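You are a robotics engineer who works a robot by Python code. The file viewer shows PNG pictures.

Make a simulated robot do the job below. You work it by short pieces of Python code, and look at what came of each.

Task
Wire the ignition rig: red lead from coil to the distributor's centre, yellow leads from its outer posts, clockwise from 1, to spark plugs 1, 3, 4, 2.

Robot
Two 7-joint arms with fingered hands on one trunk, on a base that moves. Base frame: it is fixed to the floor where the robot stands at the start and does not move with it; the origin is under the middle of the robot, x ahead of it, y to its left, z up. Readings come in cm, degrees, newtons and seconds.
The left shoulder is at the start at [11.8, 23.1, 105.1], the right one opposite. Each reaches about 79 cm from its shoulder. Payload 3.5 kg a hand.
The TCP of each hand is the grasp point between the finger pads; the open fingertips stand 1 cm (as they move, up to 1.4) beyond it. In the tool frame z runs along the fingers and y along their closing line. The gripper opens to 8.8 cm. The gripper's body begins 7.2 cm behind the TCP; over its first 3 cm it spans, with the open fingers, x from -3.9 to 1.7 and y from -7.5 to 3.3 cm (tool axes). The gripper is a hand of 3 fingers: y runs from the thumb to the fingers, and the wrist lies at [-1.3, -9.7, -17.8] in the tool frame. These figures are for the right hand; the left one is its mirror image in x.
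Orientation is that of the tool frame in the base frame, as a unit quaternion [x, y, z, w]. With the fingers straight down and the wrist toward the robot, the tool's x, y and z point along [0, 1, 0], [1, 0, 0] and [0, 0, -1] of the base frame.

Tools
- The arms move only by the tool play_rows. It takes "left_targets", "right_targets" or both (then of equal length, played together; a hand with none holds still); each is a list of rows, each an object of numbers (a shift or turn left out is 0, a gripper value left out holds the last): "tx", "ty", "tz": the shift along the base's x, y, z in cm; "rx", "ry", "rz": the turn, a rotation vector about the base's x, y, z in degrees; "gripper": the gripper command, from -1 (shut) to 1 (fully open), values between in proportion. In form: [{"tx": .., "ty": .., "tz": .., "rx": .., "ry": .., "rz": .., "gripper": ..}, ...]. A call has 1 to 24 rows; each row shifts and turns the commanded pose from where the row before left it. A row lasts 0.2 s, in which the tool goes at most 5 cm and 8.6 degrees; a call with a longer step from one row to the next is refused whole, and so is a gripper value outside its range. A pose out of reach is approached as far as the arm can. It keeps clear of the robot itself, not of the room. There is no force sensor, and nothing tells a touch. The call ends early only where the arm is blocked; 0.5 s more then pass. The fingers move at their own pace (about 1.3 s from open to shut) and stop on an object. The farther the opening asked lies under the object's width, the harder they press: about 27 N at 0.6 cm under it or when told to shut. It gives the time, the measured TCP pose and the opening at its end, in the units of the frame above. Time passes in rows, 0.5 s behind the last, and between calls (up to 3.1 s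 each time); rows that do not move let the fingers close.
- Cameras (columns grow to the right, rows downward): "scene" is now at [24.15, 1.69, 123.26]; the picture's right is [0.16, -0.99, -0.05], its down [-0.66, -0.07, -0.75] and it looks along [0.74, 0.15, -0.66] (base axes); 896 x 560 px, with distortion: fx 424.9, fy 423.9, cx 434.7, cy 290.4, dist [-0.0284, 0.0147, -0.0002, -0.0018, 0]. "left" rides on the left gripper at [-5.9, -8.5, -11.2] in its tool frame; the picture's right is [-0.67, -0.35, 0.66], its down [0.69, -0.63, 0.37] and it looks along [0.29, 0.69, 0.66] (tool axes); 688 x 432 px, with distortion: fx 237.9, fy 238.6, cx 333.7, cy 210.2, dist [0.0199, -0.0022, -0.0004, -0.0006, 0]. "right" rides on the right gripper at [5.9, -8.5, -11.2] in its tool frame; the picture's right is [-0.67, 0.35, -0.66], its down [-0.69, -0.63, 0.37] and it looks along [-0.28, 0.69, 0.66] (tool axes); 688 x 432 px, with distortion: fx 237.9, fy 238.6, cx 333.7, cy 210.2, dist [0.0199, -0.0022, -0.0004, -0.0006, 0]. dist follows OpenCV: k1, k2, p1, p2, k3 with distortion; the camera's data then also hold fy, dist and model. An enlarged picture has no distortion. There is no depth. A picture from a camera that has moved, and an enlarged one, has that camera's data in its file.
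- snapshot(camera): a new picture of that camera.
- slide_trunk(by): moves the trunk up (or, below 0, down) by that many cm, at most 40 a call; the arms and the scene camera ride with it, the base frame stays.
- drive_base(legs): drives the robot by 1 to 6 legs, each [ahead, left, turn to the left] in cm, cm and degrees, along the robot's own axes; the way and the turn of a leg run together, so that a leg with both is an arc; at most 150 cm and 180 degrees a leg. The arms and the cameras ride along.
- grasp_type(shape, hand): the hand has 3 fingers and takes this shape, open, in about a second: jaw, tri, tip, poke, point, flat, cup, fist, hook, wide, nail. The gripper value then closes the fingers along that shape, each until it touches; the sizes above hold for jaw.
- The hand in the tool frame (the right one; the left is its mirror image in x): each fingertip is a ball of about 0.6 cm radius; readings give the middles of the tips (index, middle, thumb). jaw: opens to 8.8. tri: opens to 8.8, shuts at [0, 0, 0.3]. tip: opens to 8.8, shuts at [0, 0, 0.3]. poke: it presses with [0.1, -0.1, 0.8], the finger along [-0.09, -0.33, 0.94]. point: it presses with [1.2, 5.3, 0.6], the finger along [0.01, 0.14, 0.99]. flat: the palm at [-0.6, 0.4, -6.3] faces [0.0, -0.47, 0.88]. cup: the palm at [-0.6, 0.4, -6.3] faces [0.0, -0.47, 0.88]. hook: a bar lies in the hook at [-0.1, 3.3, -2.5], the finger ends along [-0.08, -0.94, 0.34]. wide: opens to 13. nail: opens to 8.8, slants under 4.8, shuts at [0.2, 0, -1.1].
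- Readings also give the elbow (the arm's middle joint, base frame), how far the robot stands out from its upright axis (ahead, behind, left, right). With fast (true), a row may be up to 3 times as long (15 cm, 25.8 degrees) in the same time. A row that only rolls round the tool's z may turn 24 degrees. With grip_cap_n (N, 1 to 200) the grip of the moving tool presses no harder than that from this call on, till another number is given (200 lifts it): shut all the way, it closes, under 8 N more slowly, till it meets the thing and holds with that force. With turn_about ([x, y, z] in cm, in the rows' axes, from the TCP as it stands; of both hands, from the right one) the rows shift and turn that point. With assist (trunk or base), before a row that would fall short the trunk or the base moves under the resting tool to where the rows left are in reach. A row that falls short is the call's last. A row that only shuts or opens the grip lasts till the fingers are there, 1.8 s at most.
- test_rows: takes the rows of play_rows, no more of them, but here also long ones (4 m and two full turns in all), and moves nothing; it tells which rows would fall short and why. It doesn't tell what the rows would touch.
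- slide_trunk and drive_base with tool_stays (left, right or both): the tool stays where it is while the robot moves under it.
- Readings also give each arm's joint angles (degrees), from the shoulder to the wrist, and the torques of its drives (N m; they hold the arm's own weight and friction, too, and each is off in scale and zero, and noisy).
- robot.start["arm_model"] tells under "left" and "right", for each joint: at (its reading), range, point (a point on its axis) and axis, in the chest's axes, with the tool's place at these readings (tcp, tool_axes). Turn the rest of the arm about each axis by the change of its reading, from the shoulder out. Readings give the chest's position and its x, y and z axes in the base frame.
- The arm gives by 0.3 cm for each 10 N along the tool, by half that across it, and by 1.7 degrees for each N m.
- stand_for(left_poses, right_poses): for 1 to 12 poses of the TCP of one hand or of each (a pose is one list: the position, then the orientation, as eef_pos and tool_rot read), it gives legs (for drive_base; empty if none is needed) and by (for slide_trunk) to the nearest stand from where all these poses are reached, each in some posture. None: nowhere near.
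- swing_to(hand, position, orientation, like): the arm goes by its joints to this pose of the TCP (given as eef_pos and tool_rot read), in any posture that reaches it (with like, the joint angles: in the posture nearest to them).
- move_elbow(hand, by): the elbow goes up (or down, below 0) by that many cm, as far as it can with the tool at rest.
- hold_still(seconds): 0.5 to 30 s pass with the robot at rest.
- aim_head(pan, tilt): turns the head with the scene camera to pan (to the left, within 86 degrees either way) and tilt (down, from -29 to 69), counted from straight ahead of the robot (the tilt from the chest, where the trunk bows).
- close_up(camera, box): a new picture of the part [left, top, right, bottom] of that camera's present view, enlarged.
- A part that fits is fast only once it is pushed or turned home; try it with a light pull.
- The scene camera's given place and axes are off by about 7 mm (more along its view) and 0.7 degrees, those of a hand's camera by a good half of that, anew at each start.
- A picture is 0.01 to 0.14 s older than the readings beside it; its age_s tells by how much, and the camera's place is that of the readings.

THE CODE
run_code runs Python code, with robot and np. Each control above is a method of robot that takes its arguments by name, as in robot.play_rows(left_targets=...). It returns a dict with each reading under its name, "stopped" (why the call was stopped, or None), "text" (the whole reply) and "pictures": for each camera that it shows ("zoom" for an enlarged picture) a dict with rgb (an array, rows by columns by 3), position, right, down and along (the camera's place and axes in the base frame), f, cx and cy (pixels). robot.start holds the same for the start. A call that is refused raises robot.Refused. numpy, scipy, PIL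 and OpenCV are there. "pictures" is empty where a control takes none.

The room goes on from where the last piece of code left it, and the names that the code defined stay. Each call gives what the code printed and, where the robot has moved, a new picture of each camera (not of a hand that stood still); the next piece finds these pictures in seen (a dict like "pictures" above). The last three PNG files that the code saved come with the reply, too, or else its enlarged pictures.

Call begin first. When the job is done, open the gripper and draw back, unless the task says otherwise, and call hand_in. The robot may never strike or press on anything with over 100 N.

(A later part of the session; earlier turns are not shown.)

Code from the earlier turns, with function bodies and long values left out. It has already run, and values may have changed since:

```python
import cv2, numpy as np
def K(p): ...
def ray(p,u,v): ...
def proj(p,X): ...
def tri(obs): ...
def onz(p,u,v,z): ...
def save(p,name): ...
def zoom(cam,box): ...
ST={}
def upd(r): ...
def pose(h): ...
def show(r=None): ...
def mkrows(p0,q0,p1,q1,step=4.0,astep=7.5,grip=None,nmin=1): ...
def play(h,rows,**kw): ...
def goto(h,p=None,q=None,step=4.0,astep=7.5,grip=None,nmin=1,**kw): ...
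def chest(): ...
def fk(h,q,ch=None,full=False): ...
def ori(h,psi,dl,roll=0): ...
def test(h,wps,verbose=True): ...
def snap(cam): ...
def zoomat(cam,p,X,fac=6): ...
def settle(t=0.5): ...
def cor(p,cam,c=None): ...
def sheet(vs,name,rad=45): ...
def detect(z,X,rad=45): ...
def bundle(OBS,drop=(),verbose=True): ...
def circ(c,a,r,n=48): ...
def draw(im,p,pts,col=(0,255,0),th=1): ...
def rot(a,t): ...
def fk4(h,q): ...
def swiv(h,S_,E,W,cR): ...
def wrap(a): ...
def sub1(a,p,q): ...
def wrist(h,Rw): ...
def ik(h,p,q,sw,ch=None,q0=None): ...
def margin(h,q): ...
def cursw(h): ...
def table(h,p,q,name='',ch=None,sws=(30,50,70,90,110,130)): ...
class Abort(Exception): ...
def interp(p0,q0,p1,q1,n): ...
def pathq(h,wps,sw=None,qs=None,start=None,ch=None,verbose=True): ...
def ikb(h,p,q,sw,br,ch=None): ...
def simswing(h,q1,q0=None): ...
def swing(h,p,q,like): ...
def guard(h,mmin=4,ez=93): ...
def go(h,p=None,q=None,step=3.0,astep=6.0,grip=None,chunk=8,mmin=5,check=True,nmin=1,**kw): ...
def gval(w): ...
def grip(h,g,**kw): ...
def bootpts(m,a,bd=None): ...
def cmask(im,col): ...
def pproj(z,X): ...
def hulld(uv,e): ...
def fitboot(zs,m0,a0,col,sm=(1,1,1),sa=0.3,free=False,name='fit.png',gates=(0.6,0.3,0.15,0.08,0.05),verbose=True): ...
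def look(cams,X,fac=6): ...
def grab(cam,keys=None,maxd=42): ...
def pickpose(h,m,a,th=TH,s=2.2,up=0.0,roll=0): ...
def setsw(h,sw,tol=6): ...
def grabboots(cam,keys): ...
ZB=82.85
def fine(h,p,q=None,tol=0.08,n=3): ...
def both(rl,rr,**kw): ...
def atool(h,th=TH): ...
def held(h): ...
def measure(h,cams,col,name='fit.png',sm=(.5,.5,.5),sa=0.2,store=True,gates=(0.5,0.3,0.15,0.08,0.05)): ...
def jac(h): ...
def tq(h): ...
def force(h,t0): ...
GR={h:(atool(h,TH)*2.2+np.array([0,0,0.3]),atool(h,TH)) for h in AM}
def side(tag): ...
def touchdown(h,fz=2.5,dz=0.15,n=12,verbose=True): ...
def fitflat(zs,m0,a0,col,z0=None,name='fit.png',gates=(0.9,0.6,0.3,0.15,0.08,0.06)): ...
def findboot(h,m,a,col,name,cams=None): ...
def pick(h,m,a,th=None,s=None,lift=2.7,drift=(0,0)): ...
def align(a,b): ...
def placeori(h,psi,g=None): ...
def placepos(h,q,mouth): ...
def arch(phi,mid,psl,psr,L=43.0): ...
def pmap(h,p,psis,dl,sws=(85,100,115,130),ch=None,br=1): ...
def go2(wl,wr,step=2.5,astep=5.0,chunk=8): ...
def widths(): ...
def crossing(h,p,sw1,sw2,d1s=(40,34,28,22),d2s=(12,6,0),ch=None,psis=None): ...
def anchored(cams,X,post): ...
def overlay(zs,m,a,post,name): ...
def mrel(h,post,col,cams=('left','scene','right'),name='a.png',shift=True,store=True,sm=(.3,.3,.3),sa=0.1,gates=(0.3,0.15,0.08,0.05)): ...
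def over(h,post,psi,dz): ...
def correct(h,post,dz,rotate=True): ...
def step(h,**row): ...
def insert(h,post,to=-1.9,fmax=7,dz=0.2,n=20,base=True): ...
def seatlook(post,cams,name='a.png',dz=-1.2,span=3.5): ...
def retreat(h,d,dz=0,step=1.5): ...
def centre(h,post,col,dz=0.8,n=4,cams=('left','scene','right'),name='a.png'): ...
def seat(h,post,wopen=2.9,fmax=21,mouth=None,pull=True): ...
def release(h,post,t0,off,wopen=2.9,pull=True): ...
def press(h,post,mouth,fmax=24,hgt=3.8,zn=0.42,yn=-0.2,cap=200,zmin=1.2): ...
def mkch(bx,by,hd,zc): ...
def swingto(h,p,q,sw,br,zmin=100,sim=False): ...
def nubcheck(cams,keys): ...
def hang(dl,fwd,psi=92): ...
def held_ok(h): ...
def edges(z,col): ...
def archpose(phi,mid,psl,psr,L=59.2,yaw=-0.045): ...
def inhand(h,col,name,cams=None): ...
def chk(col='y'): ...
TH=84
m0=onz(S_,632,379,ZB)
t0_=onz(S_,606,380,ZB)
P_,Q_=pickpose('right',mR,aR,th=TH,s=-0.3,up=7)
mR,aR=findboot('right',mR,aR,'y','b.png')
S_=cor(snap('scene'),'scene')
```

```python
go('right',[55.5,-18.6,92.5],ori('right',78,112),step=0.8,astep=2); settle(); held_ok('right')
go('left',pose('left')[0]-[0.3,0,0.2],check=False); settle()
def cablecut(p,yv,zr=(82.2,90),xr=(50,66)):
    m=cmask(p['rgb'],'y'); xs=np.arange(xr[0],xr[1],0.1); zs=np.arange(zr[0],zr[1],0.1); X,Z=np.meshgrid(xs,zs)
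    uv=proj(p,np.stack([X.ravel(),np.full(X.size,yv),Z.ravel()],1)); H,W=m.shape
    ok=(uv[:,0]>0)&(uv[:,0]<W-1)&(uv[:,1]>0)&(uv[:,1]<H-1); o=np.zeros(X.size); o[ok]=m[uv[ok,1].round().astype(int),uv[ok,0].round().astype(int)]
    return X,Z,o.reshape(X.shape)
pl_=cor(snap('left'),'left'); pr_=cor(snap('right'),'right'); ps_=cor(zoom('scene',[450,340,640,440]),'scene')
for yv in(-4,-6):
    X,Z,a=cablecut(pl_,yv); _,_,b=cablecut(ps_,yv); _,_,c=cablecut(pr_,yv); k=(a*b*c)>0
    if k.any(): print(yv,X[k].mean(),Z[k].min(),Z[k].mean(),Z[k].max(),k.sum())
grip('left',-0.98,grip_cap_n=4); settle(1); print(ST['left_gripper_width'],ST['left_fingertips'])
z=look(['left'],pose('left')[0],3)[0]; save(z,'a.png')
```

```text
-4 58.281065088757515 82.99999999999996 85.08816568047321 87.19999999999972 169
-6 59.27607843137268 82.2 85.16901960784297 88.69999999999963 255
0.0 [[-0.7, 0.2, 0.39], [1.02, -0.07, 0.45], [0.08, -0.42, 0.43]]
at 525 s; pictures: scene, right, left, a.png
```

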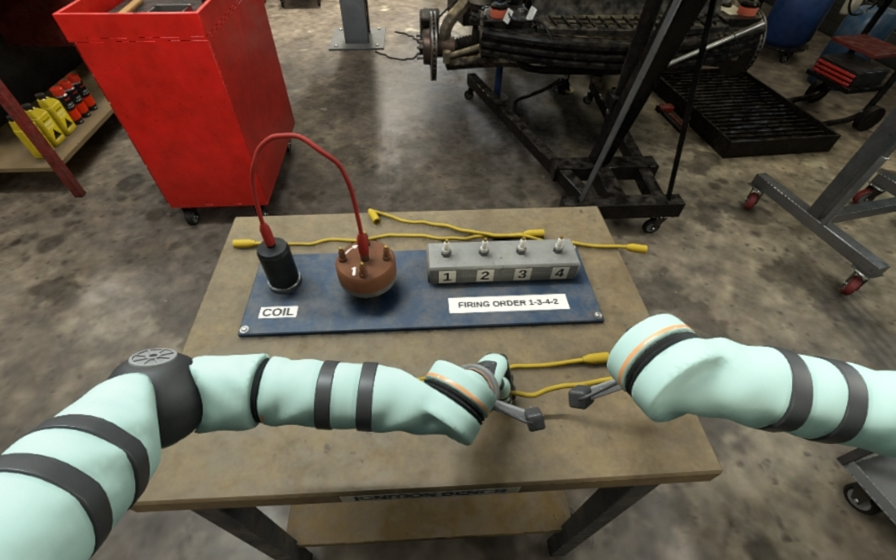

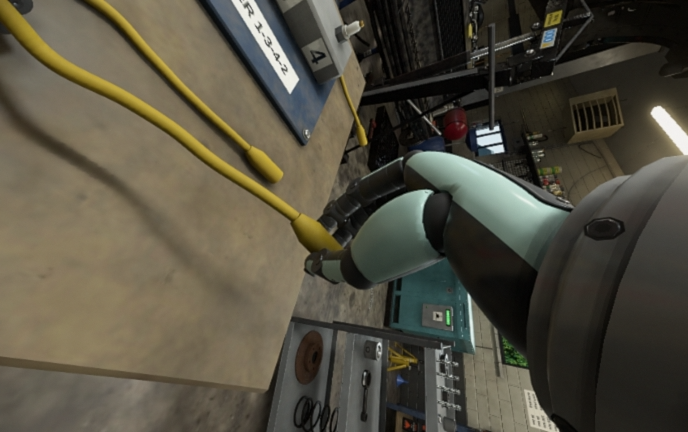

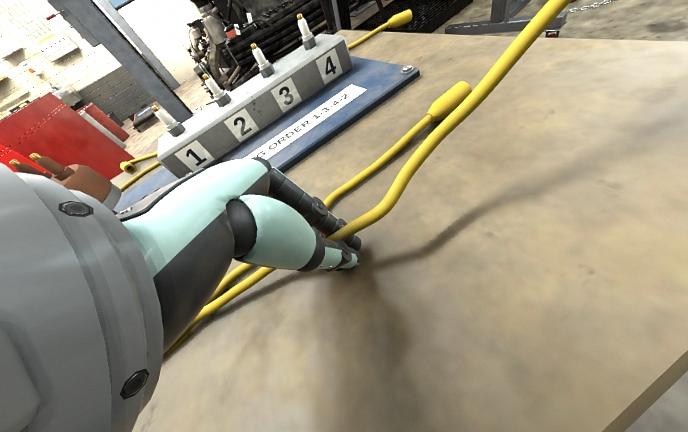

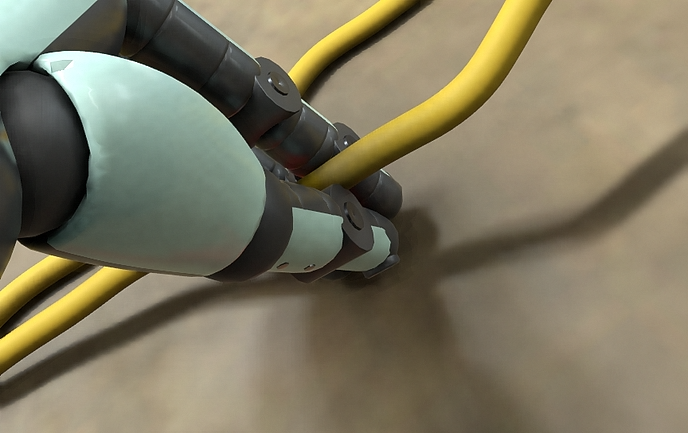

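```python
go('left',[57,-1,85.5],step=0.8); go('left',[57,9.5,86.5],ori('left',-92,80),step=1.0,astep=2); settle(); held_ok('right'); print(ST['left_fingertips'])
go('right',[56,-20,83.5],ori('right',86,97),step=1,astep=2.5)
grip('right',gval(3.4)); settle()
go('right',[56,-22,92],ori('right',88,90)); go('right',[58,-27,102],ori('right',90,70)); settle(); show()
```

```text
Traceback (most recent call last):
  File "code80", line 2, in <module>
    go('left',[57,-1,85.5],step=0.8); go('left',[57,9.5,86.5],ori('left',-92,80),step=1.0,astep=2); settle(); held_ok('right'); print(ST['left_fingertips'])
                                                                                                              ~~~~~~~^^^^^^^^^
  File "code67", line 4, in held_ok
    if ST[h+'_gripper_width']<0.6: raise Abort(f'{h} lost grip {ST[h+"_gripper_width"]}')
                                   ^^^^^^^^^^^^^^^^^^^^^^^^^^^^^^^^^^^^^^^^^^^^^^^^^^^^^^
Abort: right lost grip 0.01
at 533 s; pictures: scene, right, left
```

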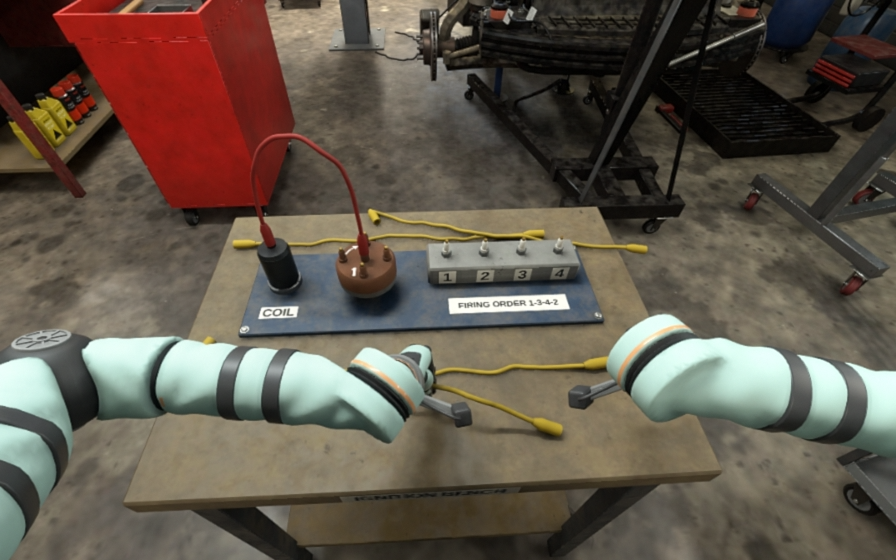

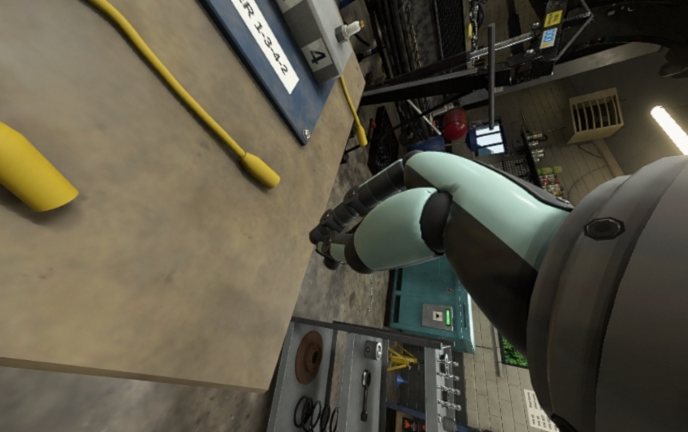

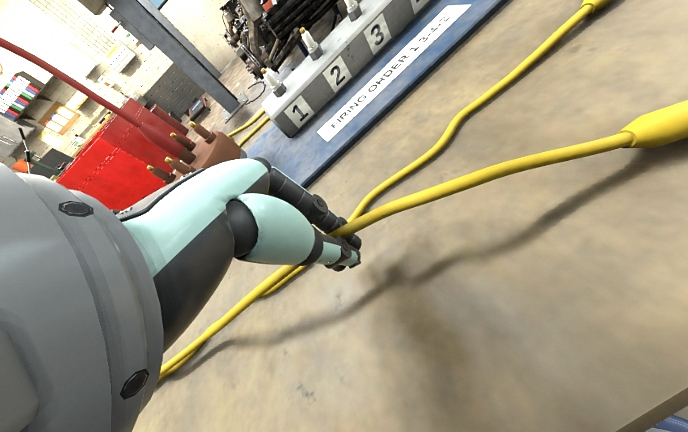

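```python
grip('right',1,grip_cap_n=200); grip('right',gval(3.4))
go('right',[56,-26,98],ori('right',85,90)); go('right',[58,-26,102],ori('right',95,45))
go('left',[60,5,100],ori('left',-92,80),step=1.2); settle(1.5); print(ST['left_fingertips']); show()
```

```text
Traceback (most recent call last):
  File "code81", line 3, in <module>
    go('right',[56,-26,98],ori('right',85,90)); go('right',[58,-26,102],ori('right',95,45))
                                                ~~^^^^^^^^^^^^^^^^^^^^^^^^^^^^^^^^^^^^^^^^^
  File "code23", line 18, in go
    guard(h,min(mmin,4))
    ~~~~~^^^^^^^^^^^^^^^
  File "code23", line 8, in guard
    if margin(h,q)<mmin or ST[h+'_elbow'][2]<ez: raise Abort(f'guard {h} {q} elbow {ST[h+"_elbow"]}')
                                                 ^^^^^^^^^^^^^^^^^^^^^^^^^^^^^^^^^^^^^^^^^^^^^^^^^^^^
Abort: guard right [ -0.9 101.1 -12.4 109.6 160.7 -34.2  -4.5] elbow [22.8, -45.66, 123.68]
at 544 s; pictures: scene, right
```

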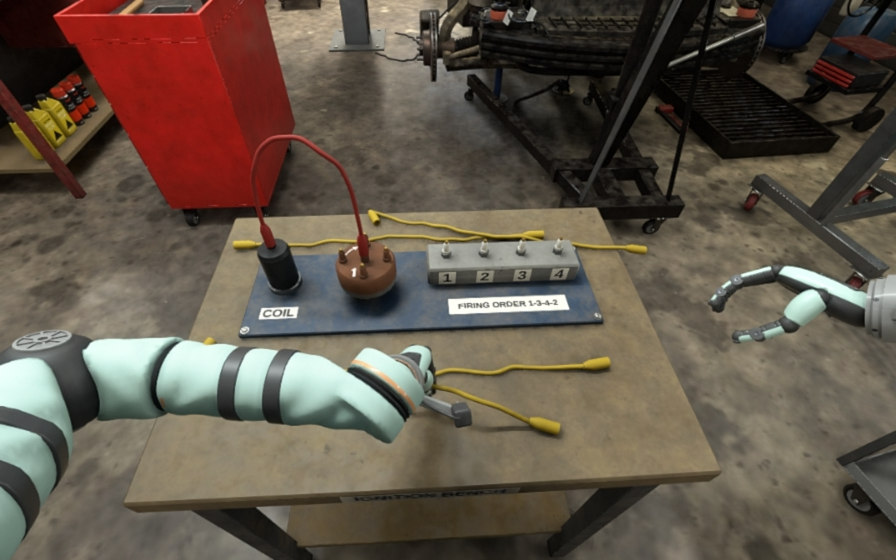

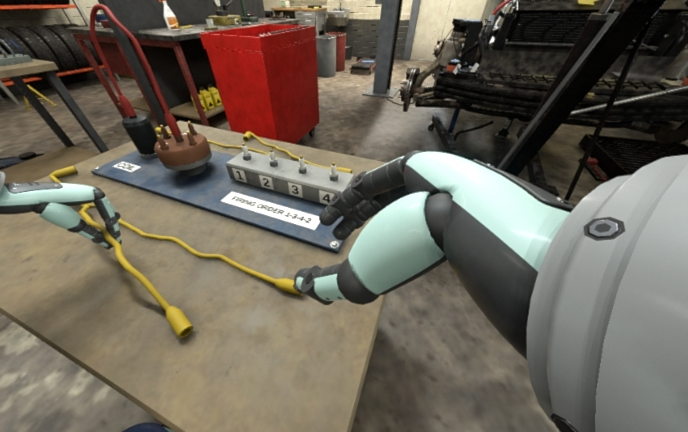

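```python
z=zoom('right',[30,150,150,230])
swingto('right',[60,-20,104],ori('right',70,8),105,1,zmin=98)
settle(); z=zoom('scene',[180,320,280,383])
```

```text
swing right [ -1.  89. -22. 123.  79.  20.  70.] tcp box [ 57.99 -26.42  99.2 ] [ 61.28 -20.   103.99]
  -> [-2.8, 90.1, -20.2, 123.4, 79.7, 20.2, 69.9]
at 547 s; pictures: scene, right, 1098_zoom.png, 1101_zoom.png
```

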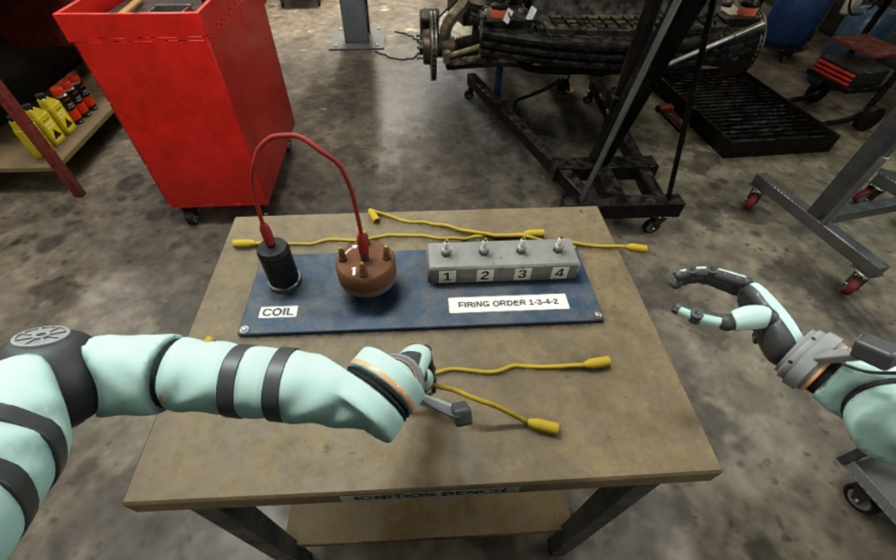

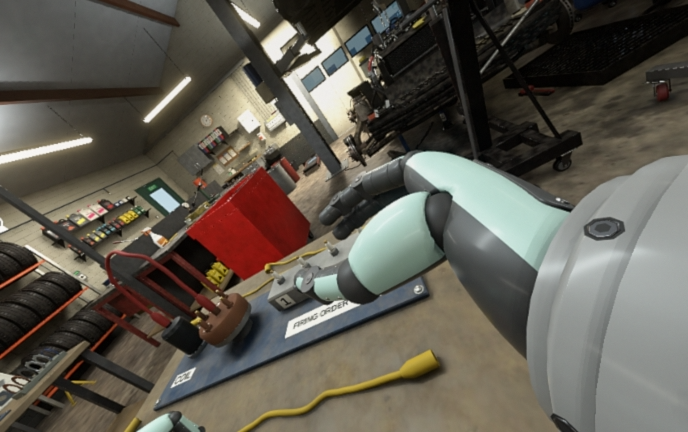

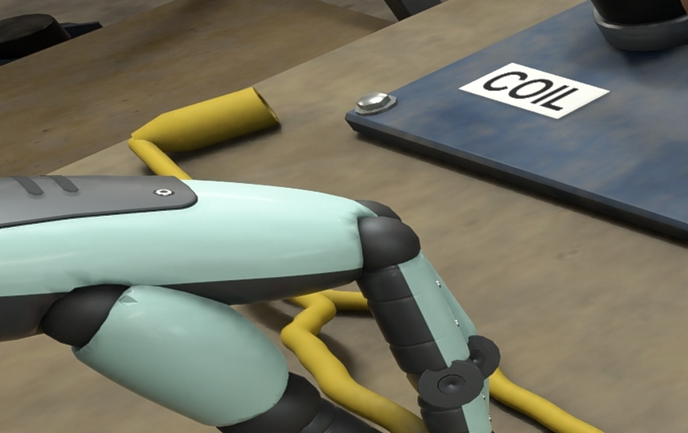

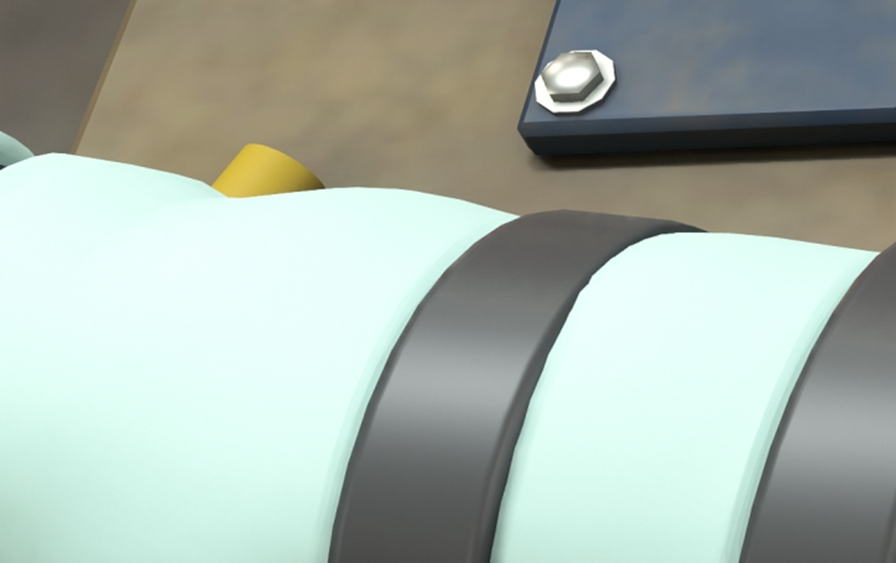

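```python
go('left',[58,2,100],ori('left',-92,80),step=0.8); settle(2); s1=snap('scene'); print(ST['left_fingertips'])
go('left',[60,0,114],ori('left',-92,70),step=0.8); settle(3); print(ST['left_fingertips']); show()
save(s1,'a.png')
```

```text
[[-0.66, 0.18, 0.32], [1.02, -0.07, 0.45], [0.01, -0.27, 0.42]]
[[-0.66, 0.18, 0.32], [1.02, -0.07, 0.45], [0.01, -0.27, 0.42]]
left [ 59.94   0.02 114.1 ] x [ 0.03  0.94 -0.34] y [ 1.   -0.04 -0.  ] z [-0.01 -0.34 -0.94] w 0.0 q [93.6, 31.6, -55.6, 110.7, 94.9, -110.5, 134.3] elb [51.94, 35.34, 122.69]
right [ 59.99 -20.09 104.07] x [0.05 0.13 0.99] y [ 0.94 -0.34  0.  ] z [ 0.34  0.93 -0.14] w 3.32 q [-2.8, 90.1, -20.2, 123.4, 79.9, 20.1, 69.6] elb [22.05, -46.05, 117.62]
t 562.2 base [15.89, 7.79, 0.0] chest [16.2, 7.87, 119.01] trunk [-26.7, 18.7] out [47.9, 25.7, 33.4, 60.7]
at 562 s; pictures: scene, left, a.png
```

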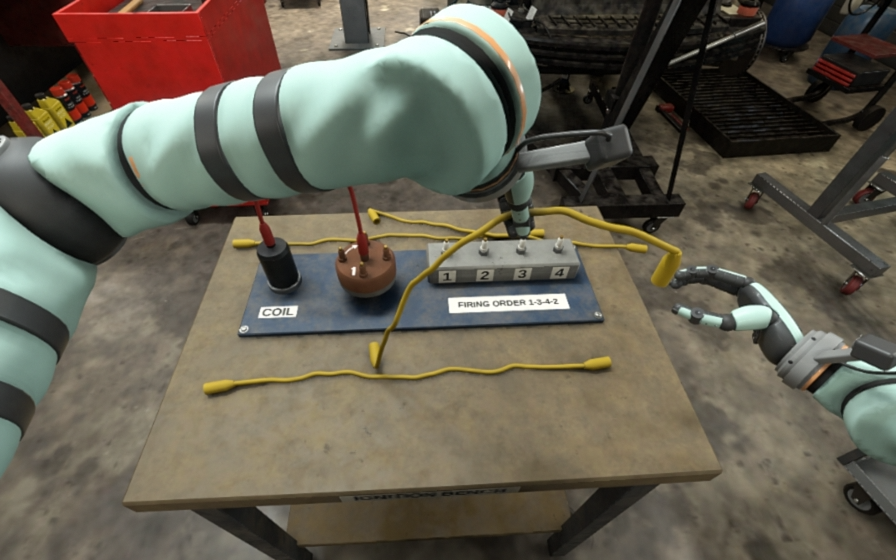

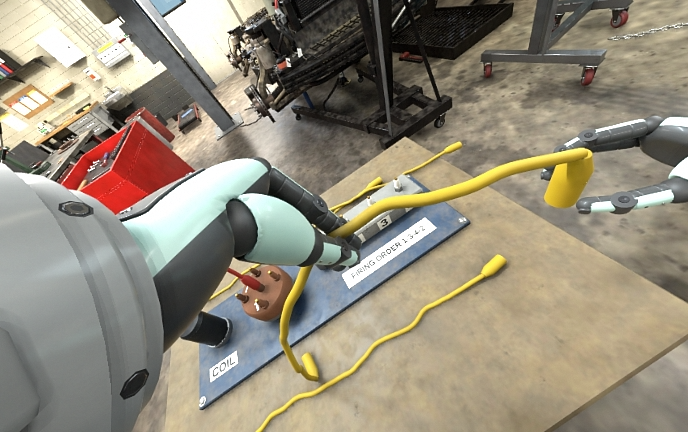

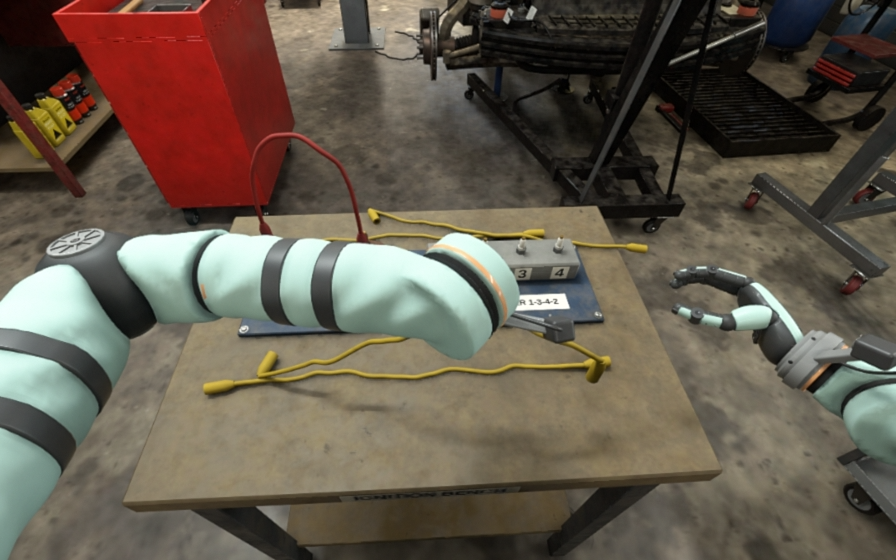

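```python
a=zoom('scene',[620,225,740,300]); settle(5); b=zoom('scene',[620,225,740,300]); c=zoom('left',[270,330,350,395])
save(np.hstack([a['rgb'],b['rgb']])[::2,::2],'a.png'); save(c,'b.png')
```

```text
at 567 s; pictures: scene, a.png, b.png
```

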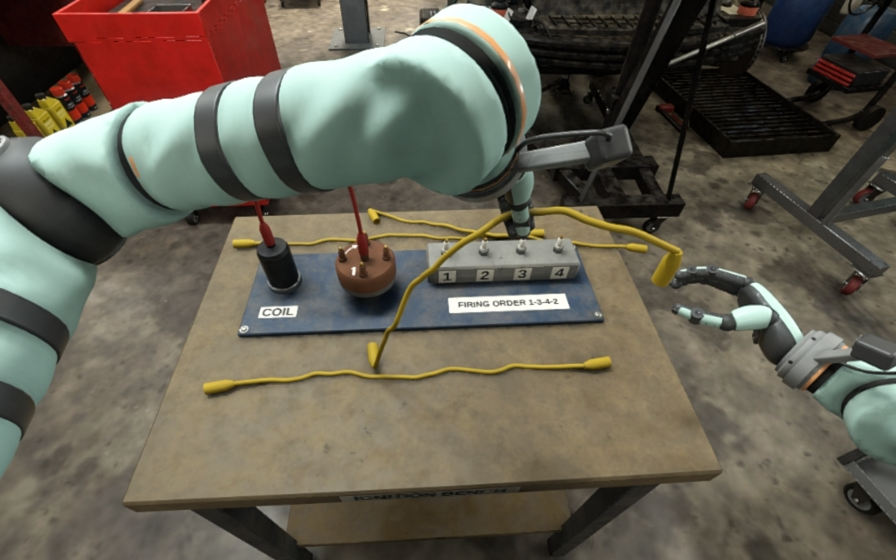

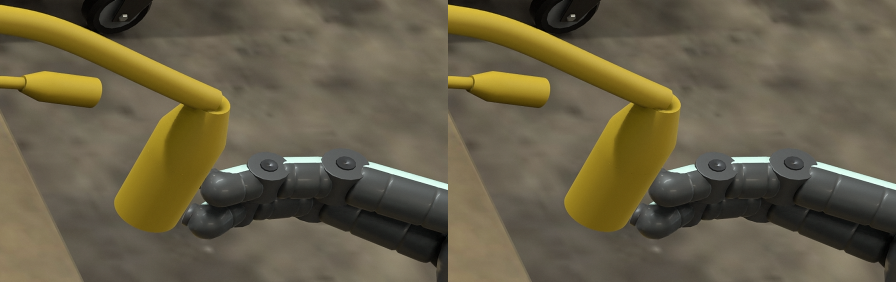

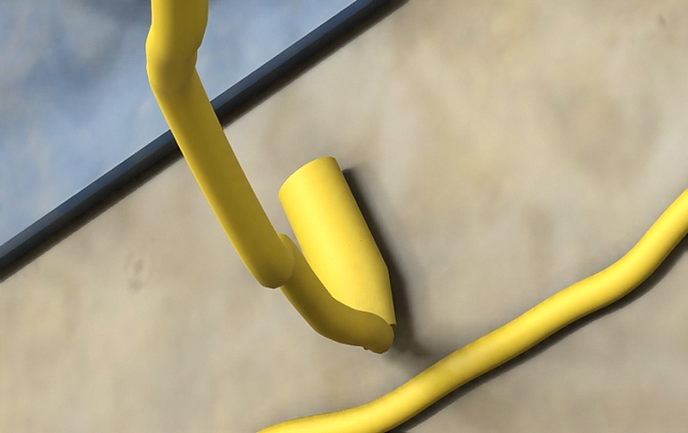

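```python
S_=cor(snap('scene'),'scene'); L_=cor(snap('left'),'left')
t,e=tri([(S_,678,253),(L_,585,155)]); m,e2=tri([(S_,659,280),(L_,562,197)]); print(t,e,m,e2)
zs=look(['scene','left','right'],t-[0,0,2])
mB,aB=fitboot(zs,t-[0,0,4.2],[0,0,-1],'y',name='a.png')
for a,b in[((620,223),(480,177)),((560,210),(400,201)),((470,237),(300,275))]: print(*tri([(S_,*a),(L_,*b)]))
print(tri([(S_,377,366),(L_,313,379)]))
```

```text
[ 57.52 -14.88 112.76] [0.01 0.01] [ 57.59 -14.68 108.87] [0.07 0.07]
mouth [ 57.53 -14.71 108.77] axis [-0.009, -0.013, -1.0] n [156, 167, 354] 
[ 57.86  -8.17 116.11] [0.06 0.06]
[ 59.54  -3.77 116.06] [0.62 0.62]
[ 62.98   4.64 109.94] [0.09 0.09]
(array([62.79, 17.48, 83.6 ]), array([0.26, 0.26]))
at 567 s; pictures: a.png
```

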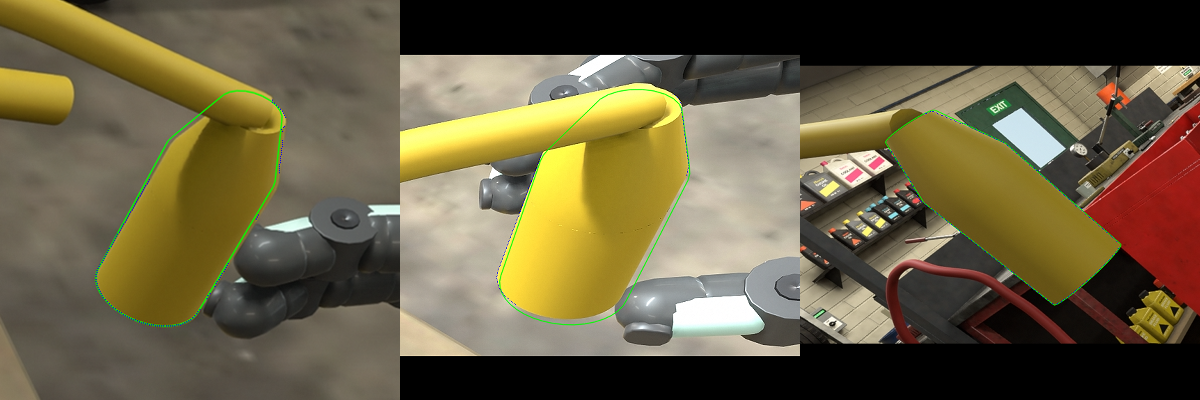

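```python
def lookfit(m,a,col='y',cams=('scene','left','right'),name='a.png',sm=(1,1,1),sa=0.15,gates=(1.2,0.8,0.5,0.3,0.15,0.08,0.05)):
    m=np.array(m,float); a=np.array(a,float); zs=anchored(cams,m-2*a,None)
    return fitboot(zs,m,a,col,sm=sm,sa=sa,name=name,gates=gates)
go('right',[62,-20,100],ori('right',55,5))
pS,qS=pose('left'); rel=qS.inv().apply(mB-pS)
q1=ori('left',-72,70); p1=np.array([69,6,106.])
go('left',p1,q1,step=0.8,astep=2); settle(2)
g=p1+q1.apply(rel); print(g)
mB,aB=lookfit(g,[0,0,-1]); show()
```

```text
[ 71.8   -8.68 100.71]
mouth [ 70.6   -6.95 102.54] axis [0.004, 0.036, -0.999] n [2, 43, 4] 
left [ 68.99   6.03 105.81] x [-0.3   0.89 -0.34] y [ 0.95  0.32 -0.  ] z [ 0.11 -0.33 -0.94] w 0.0 q [83.6, 33.4, -61.0, 102.3, 80.5, -108.8, 140.4] elb [51.46, 37.5, 117.6]
right [ 61.93 -20.13  99.94] x [0.05 0.07 1.  ] y [ 0.82 -0.58 -0.01] z [ 0.57  0.81 -0.09] w 3.32 q [2.2, 78.3, -29.6, 124.5, 113.8, 33.3, 21.7] elb [22.5, -45.32, 111.29]
t 575.1 base [15.89, 7.79, 0.0] chest [16.19, 7.88, 119.06] trunk [-26.7, 18.7] out [55.7, 25.7, 35.5, 60.5]
at 575 s; pictures: scene, right, left, a.png
```

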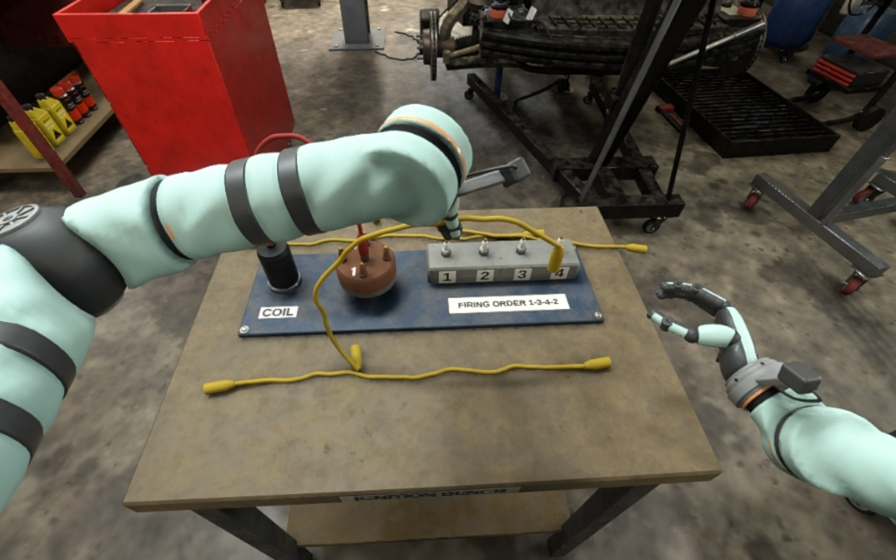

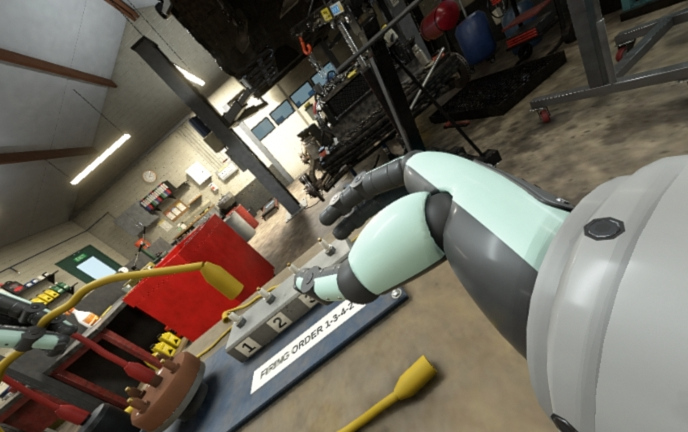

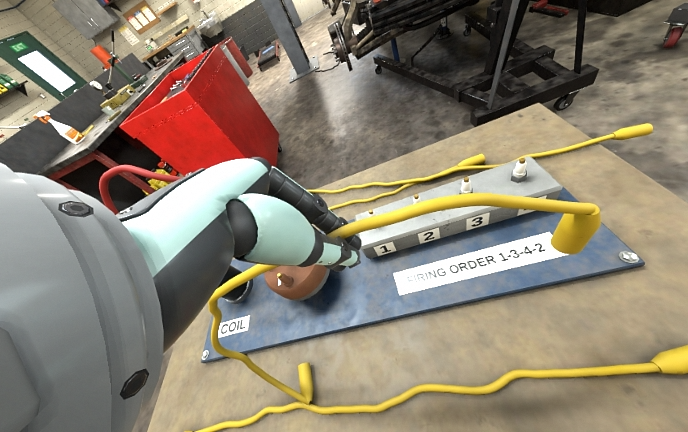

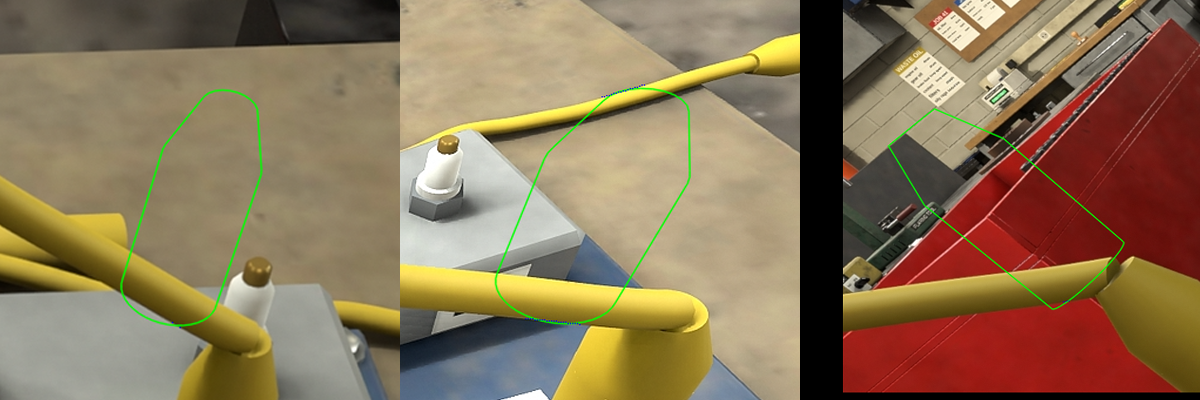

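```python
def findhang(g,cams=('scene','left','right'),rad=8,col='y',name='a.png'):
    ax=np.arange(-rad,rad+.01,0.4); G=np.stack(np.meshgrid(ax,ax,ax,indexing='ij'),-1).reshape(-1,3)+np.array(g); sc=np.zeros(len(G))
    for c in cams:
        p=cor(snap(c),c); m=cmask(p['rgb'],col); dt=cv2.distanceTransform(m,cv2.DIST_L2,3); H,W=m.shape
        for dz in(0.9,1.8,2.7):
            X=G+[0,0,dz]; w=(X-p['position'])@p['along']; uv=proj(p,X); ok=(w>2)&(uv[:,0]>0)&(uv[:,0]<W-1)&(uv[:,1]>0)&(uv[:,1]<H-1)
            v=np.zeros(len(G)); v[ok]=np.minimum(dt[uv[ok,1].round().astype(int),uv[ok,0].round().astype(int)]*w[ok]/p['f'],0.85); sc+=v
    m=G[sc.argmax()]; print('coarse',m,round(sc.max()/3/0.85,2))
    return lookfit(m,[0,0,-1],col,cams,name,sm=(.5,.5,.5),gates=(0.6,0.3,0.15,0.08,0.05))
mB,aB=findhang([69,-9,98])
def graspair(h,m,psi,dl=4,s=1.6,n=0.25,yn=-0.15,back=4,cap=14,col='y',refit=True,cams=('scene','left','right')):
    q=ori(h,psi,dl); z=q.apply([0,0,1])
    tgt=lambda m: np.array(m)+[0,0,s]-q.apply([0,yn,n])
    go(h,tgt(m)-z*back,q,step=2); settle()
    if refit: m,a=lookfit(m,[0,0,-1],col,cams,'b.png',sm=(.4,.4,.4),gates=(0.5,0.3,0.15,0.08,0.05))
    go(h,tgt(m),q,step=0.8); print('fine',fine(h,tgt(m),q,n=2,tol=0.1))
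    grip(h,-1,grip_cap_n=cap); settle(0.8); p,q=pose(h); GR[h]=(q.inv().apply(m-p),q.inv().apply([0,0,-1.])); print('closed',ST[h+'_gripper_width'],ST[h+'_fingertips'])
graspair('right',mB,48); inhand('right','y','a.png'); show()
```

```text
coarse [69.4 -8.2 98. ] 2.53
mouth [69.53 -8.07 98.22] axis [0.001, 0.006, -1.0] n [118, 101, 215] 
mouth [69.61 -8.08 98.32] axis [0.002, -0.005, -1.0] n [140, 177, 162] 
fine [ 0.13  0.18 -0.02]
closed 0.93 [[0.69, 0.98, 0.32], [-0.66, 0.93, 0.23], [0.08, -1.32, 0.23]]
right s 1.69 nearest [ 0.01 -0.19  0.14] theta 82 ay 0.031 n [138] w 0.93
left [ 68.99   6.05 105.81] x [-0.3   0.89 -0.34] y [ 0.95  0.32 -0.  ] z [ 0.11 -0.33 -0.94] w 0.0 q [83.6, 33.4, -61.0, 102.3, 80.5, -108.8, 140.4] elb [51.46, 37.5, 117.6]
right [69.7  -8.18 99.91] x [0.04 0.05 1.  ] y [ 0.74 -0.67  0.  ] z [ 0.67  0.74 -0.07] w 0.93 q [29.4, 54.6, -48.1, 118.4, 130.6, 55.5, -17.6] elb [33.67, -38.08, 102.63]
t 583.9 base [15.89, 7.79, 0.0] chest [16.07, 7.79, 119.07] trunk [-26.7, 18.7] out [55.7, 25.7, 35.5, 53.3]
at 584 s; pictures: scene, right, b.png, a.png
```

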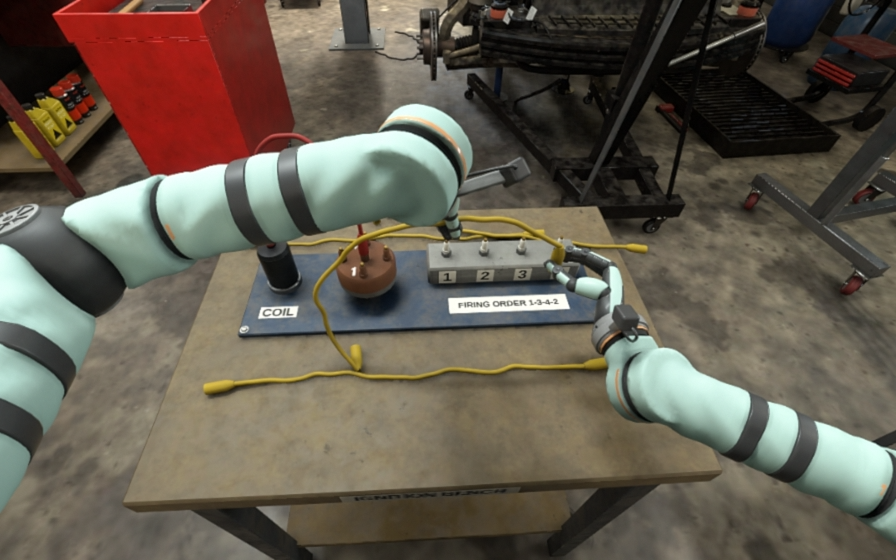

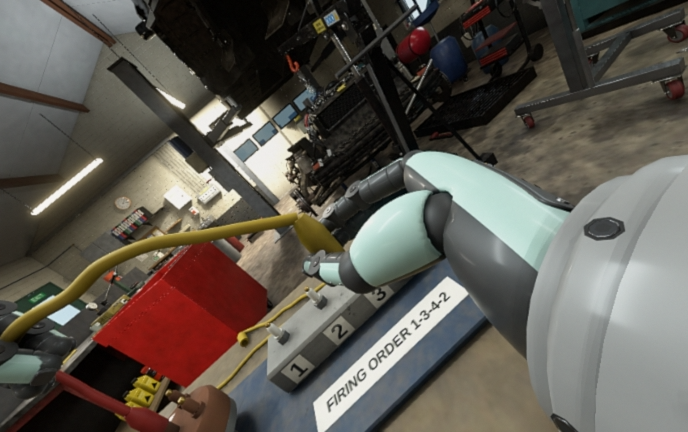

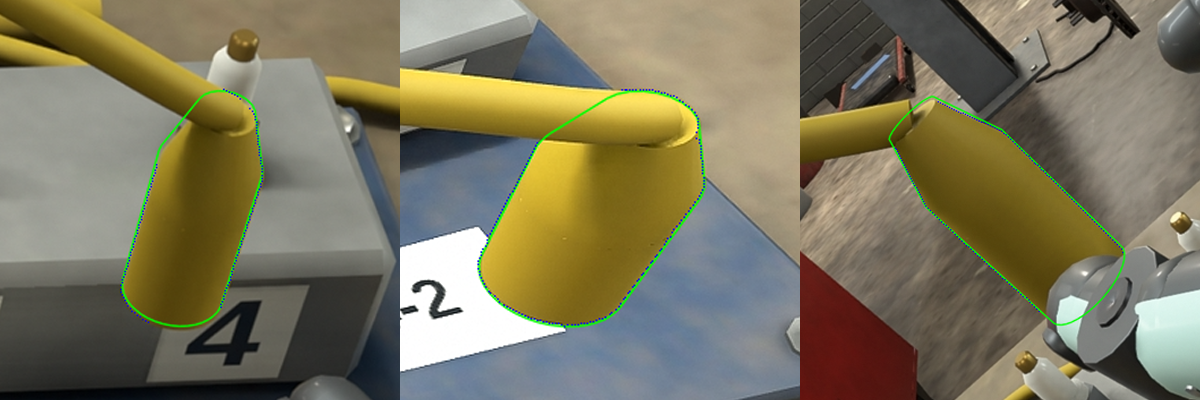

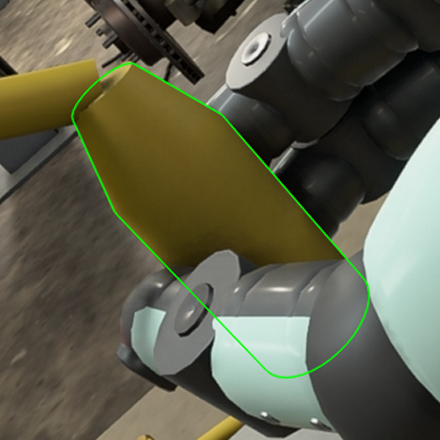

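```python
pG,qG=over('right','P1',42,4)
print(pG); pathq('left',[([72,9,106],ori('left',-68,72)),([74.5,12,105.5],ori('left',-64,75))]); pathq('right',[([76,-2,98],qG),(pG,qG),(pG-[0,0,6],qG)])
go2(([72,10,106],ori('left',-68,72)),([76,-2,98.5],qG),step=0.8,astep=2); held_ok('right')
go2(([74.5,12,105.5],ori('left',-64,75)),(pG,qG),step=0.8,astep=2); held_ok('right'); settle()
_=mrel('right','P1','y',gates=(0.5,0.3,0.15,0.08,0.05)); show()
```

```text
[83.63  6.11 96.15]
   left [ 72.   9. 106.] sw 79 [  84   35  -60   97   81 -108  136] minmargin 34 ez 118 jump 3
   left [ 74.5  12.  105.5] sw 79 [  84   36  -60   91   81 -109  133] minmargin 34 ez 118 jump 3
   right [76. -2. 98.] sw 72 [ 48  42 -61 103 134  70 -23] minmargin 29 ez 103 jump 6
   right [83.63  6.11 96.15] sw 72 [ 60  24 -67  73 136  62 -13] minmargin 28 ez 103 jump 9
   right [83.63  6.11 90.15] sw 72 [ 57  19 -69  61 128  56  -1] minmargin 28 ez 102 jump 9
Traceback (most recent call last):
  File "code88", line 4, in <module>
    go2(([72,10,106],ori('left',-68,72)),([76,-2,98.5],qG),step=0.8,astep=2); held_ok('right')
                                                                              ~~~~~~~^^^^^^^^^
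  File "code67", line 4, in held_ok
    if ST[h+'_gripper_width']<0.6: raise Abort(f'{h} lost grip {ST[h+"_gripper_width"]}')
                                   ^^^^^^^^^^^^^^^^^^^^^^^^^^^^^^^^^^^^^^^^^^^^^^^^^^^^^^
Abort: right lost grip 0.01
at 588 s; pictures: scene, right, left
```

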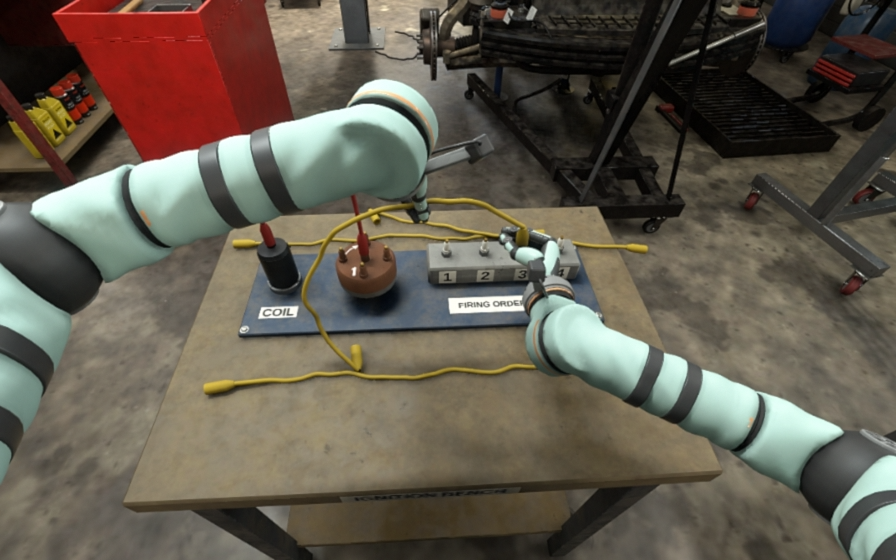

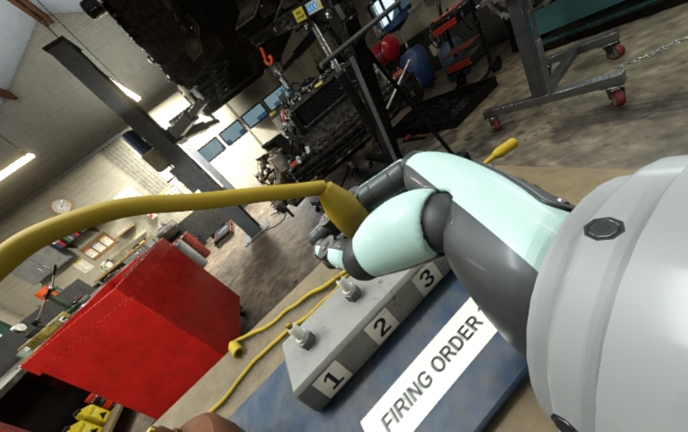

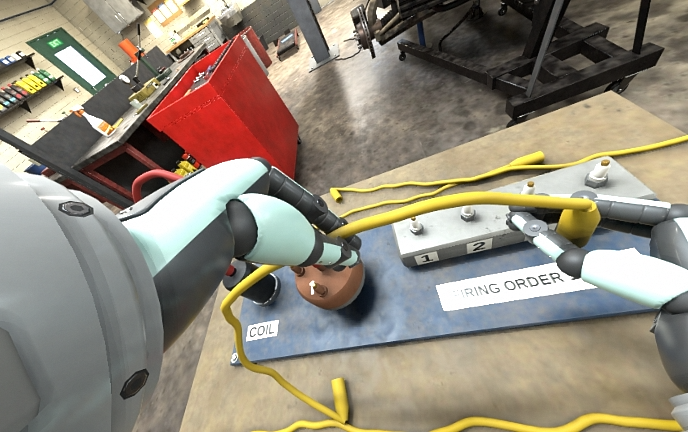

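```python
grip('right',1,grip_cap_n=200); settle()
retreat('right',7); go('right',[66,-16,98],ori('right',55,5)); grip('right',gval(3.2))
for dl in(75,90):
    pmap('left',[72,13,101],(-45,-30,-15),dl,sws=(35,50,65,80),br=-1)
print([ik('left',[72,13,101],ori('left',-30,75),sw)[1] for sw in(35,50,65,80)])
mB,aB=findhang([74,-3,98]); print(mB-pose('left')[0])
```

```text
left [ 72  13 101] dl 75
  psi  -45  | q4  92   63 -151  150 m 13 | q4  93   75 -147  159 m 13 | q4  93   82 -139  163 m  9 | q4  93   87 -127  165 m  7
  psi  -30  | none                          | q4  86   98 -175 -164 m-11 | q4  86   97 -157 -171 m  1 | q4  86   98 -142 -174 m -2
  psi  -15  | none                          | none                          | none                          | q4  77  114 -157 -151 m  7
left [ 72  13 101] dl 90
  psi  -45  | none                          | q4  79   96 -171  169 m -7 | q4  79   98 -155  165 m  7 | q4  80  100 -140  162 m 10
  psi  -30  | none                          | none                          | none                          | q4  71  113 -153 -178 m -6
  psi  -15  | none                          | none                          | none                          | q4  60  129 -167 -156 m -3
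[array([ 47.41,  28.07, 104.16]), array([ 49.29,  30.99, 107.33]), array([ 50.76,  33.1 , 111.32]), array([ 51.69,  34.23, 115.89])]
coarse [73.6 -3.8 98.4] 2.78
mouth [73.48 -3.93 98.23] axis [0.007, -0.007, -1.0] n [80, 173, 223] 
[  1.62 -14.02  -8.06]
at 601 s; pictures: scene, right, a.png
```

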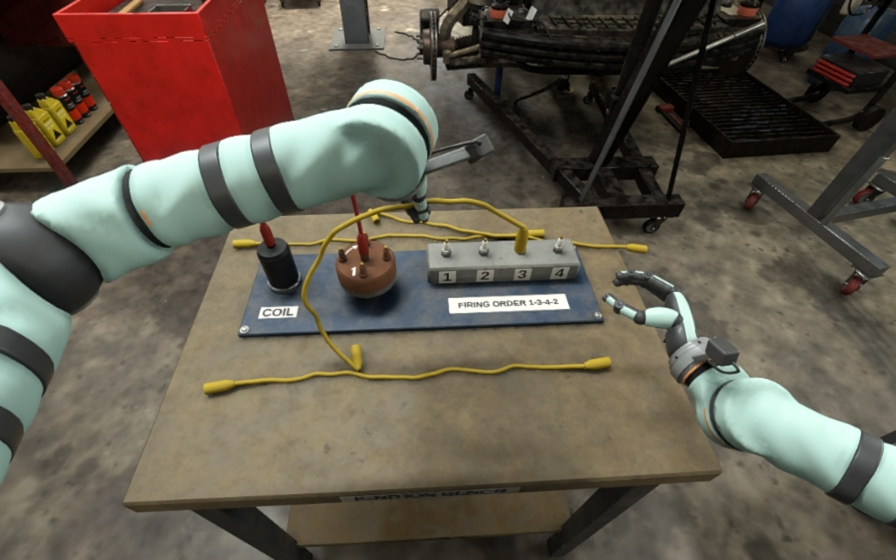

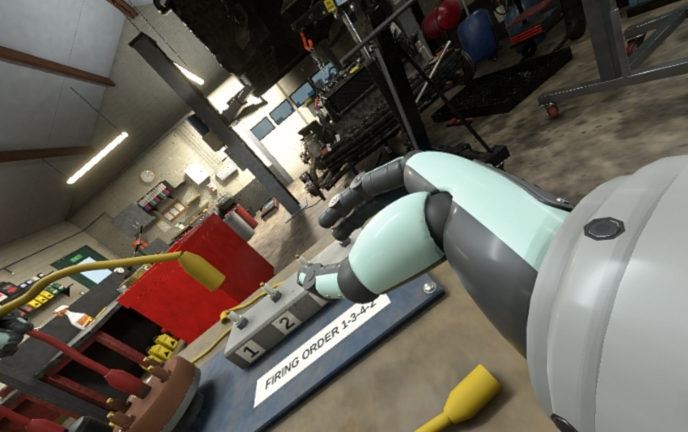

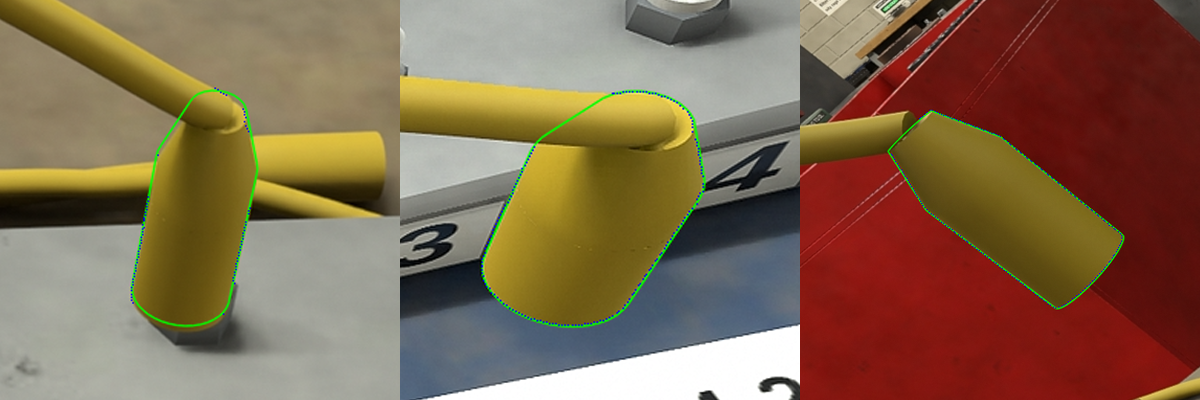

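```python
graspair('right',mB,45,n=0.3); inhand('right','y',None)
grip('left',gval(0.5)); settle(0.8); print(ST['left_gripper_width'],ST['left_fingertips'],widths())
go('left',[68,13,100],ori('left',-75,72),step=0.7,astep=2); print(widths()); held_ok('right')
go('left',[66,14,93],step=0.7); print(widths()); held_ok('right')
grip('left',gval(5),grip_cap_n=200); settle(); print(widths())
go('left',[64,18,104],step=1.5); settle(); inhand('right','y','a.png'); show()
```

```text
mouth [73.44 -3.88 98.08] axis [0.018, -0.004, -1.0] n [97, 120, 139] 
fine [-0.09  0.01 -0.04]
closed 1.38 [[0.74, 1.16, 0.34], [-0.8, 0.98, 0.31], [-0.03, -1.37, 0.17]]
right s 1.84 nearest [ 0.12 -0.16  0.61] theta 79 ay -0.019 n [141] w 1.38
0.54 [[-0.5, 0.9, 0.2], [0.86, 0.84, 0.28], [-0.04, -0.89, 0.21]] (0.54, 1.18)
(0.54, 1.18)
(0.54, 1.18)
(4.9, 1.18)
right s 1.88 nearest [ 0.14 -0.2   0.61] theta 78 ay -0.039 n [138] w 1.17
left [ 64.04  18.07 103.98] x [-0.25  0.92 -0.31] y [ 0.97  0.26 -0.01] z [ 0.07 -0.3  -0.95] w 4.9 q [72.2, 56.0, -56.7, 125.0, 81.8, -104.6, 134.6] elb [45.93, 49.54, 116.84]
right [73.25 -4.17 99.71] x [0.05 0.05 1.  ] y [ 0.71 -0.71  0.  ] z [ 0.7   0.71 -0.07] w 1.17 q [36.3, 44.5, -50.6, 110.3, 130.3, 61.1, -23.7] elb [37.39, -33.49, 100.68]
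t 622.4 base [15.89, 7.79, 0.0] chest [16.05, 7.85, 119.07] trunk [-26.7, 18.7] out [59.3, 25.7, 48.3, 48.7]
at 622 s; pictures: scene, right, left, b.png, a.png
```

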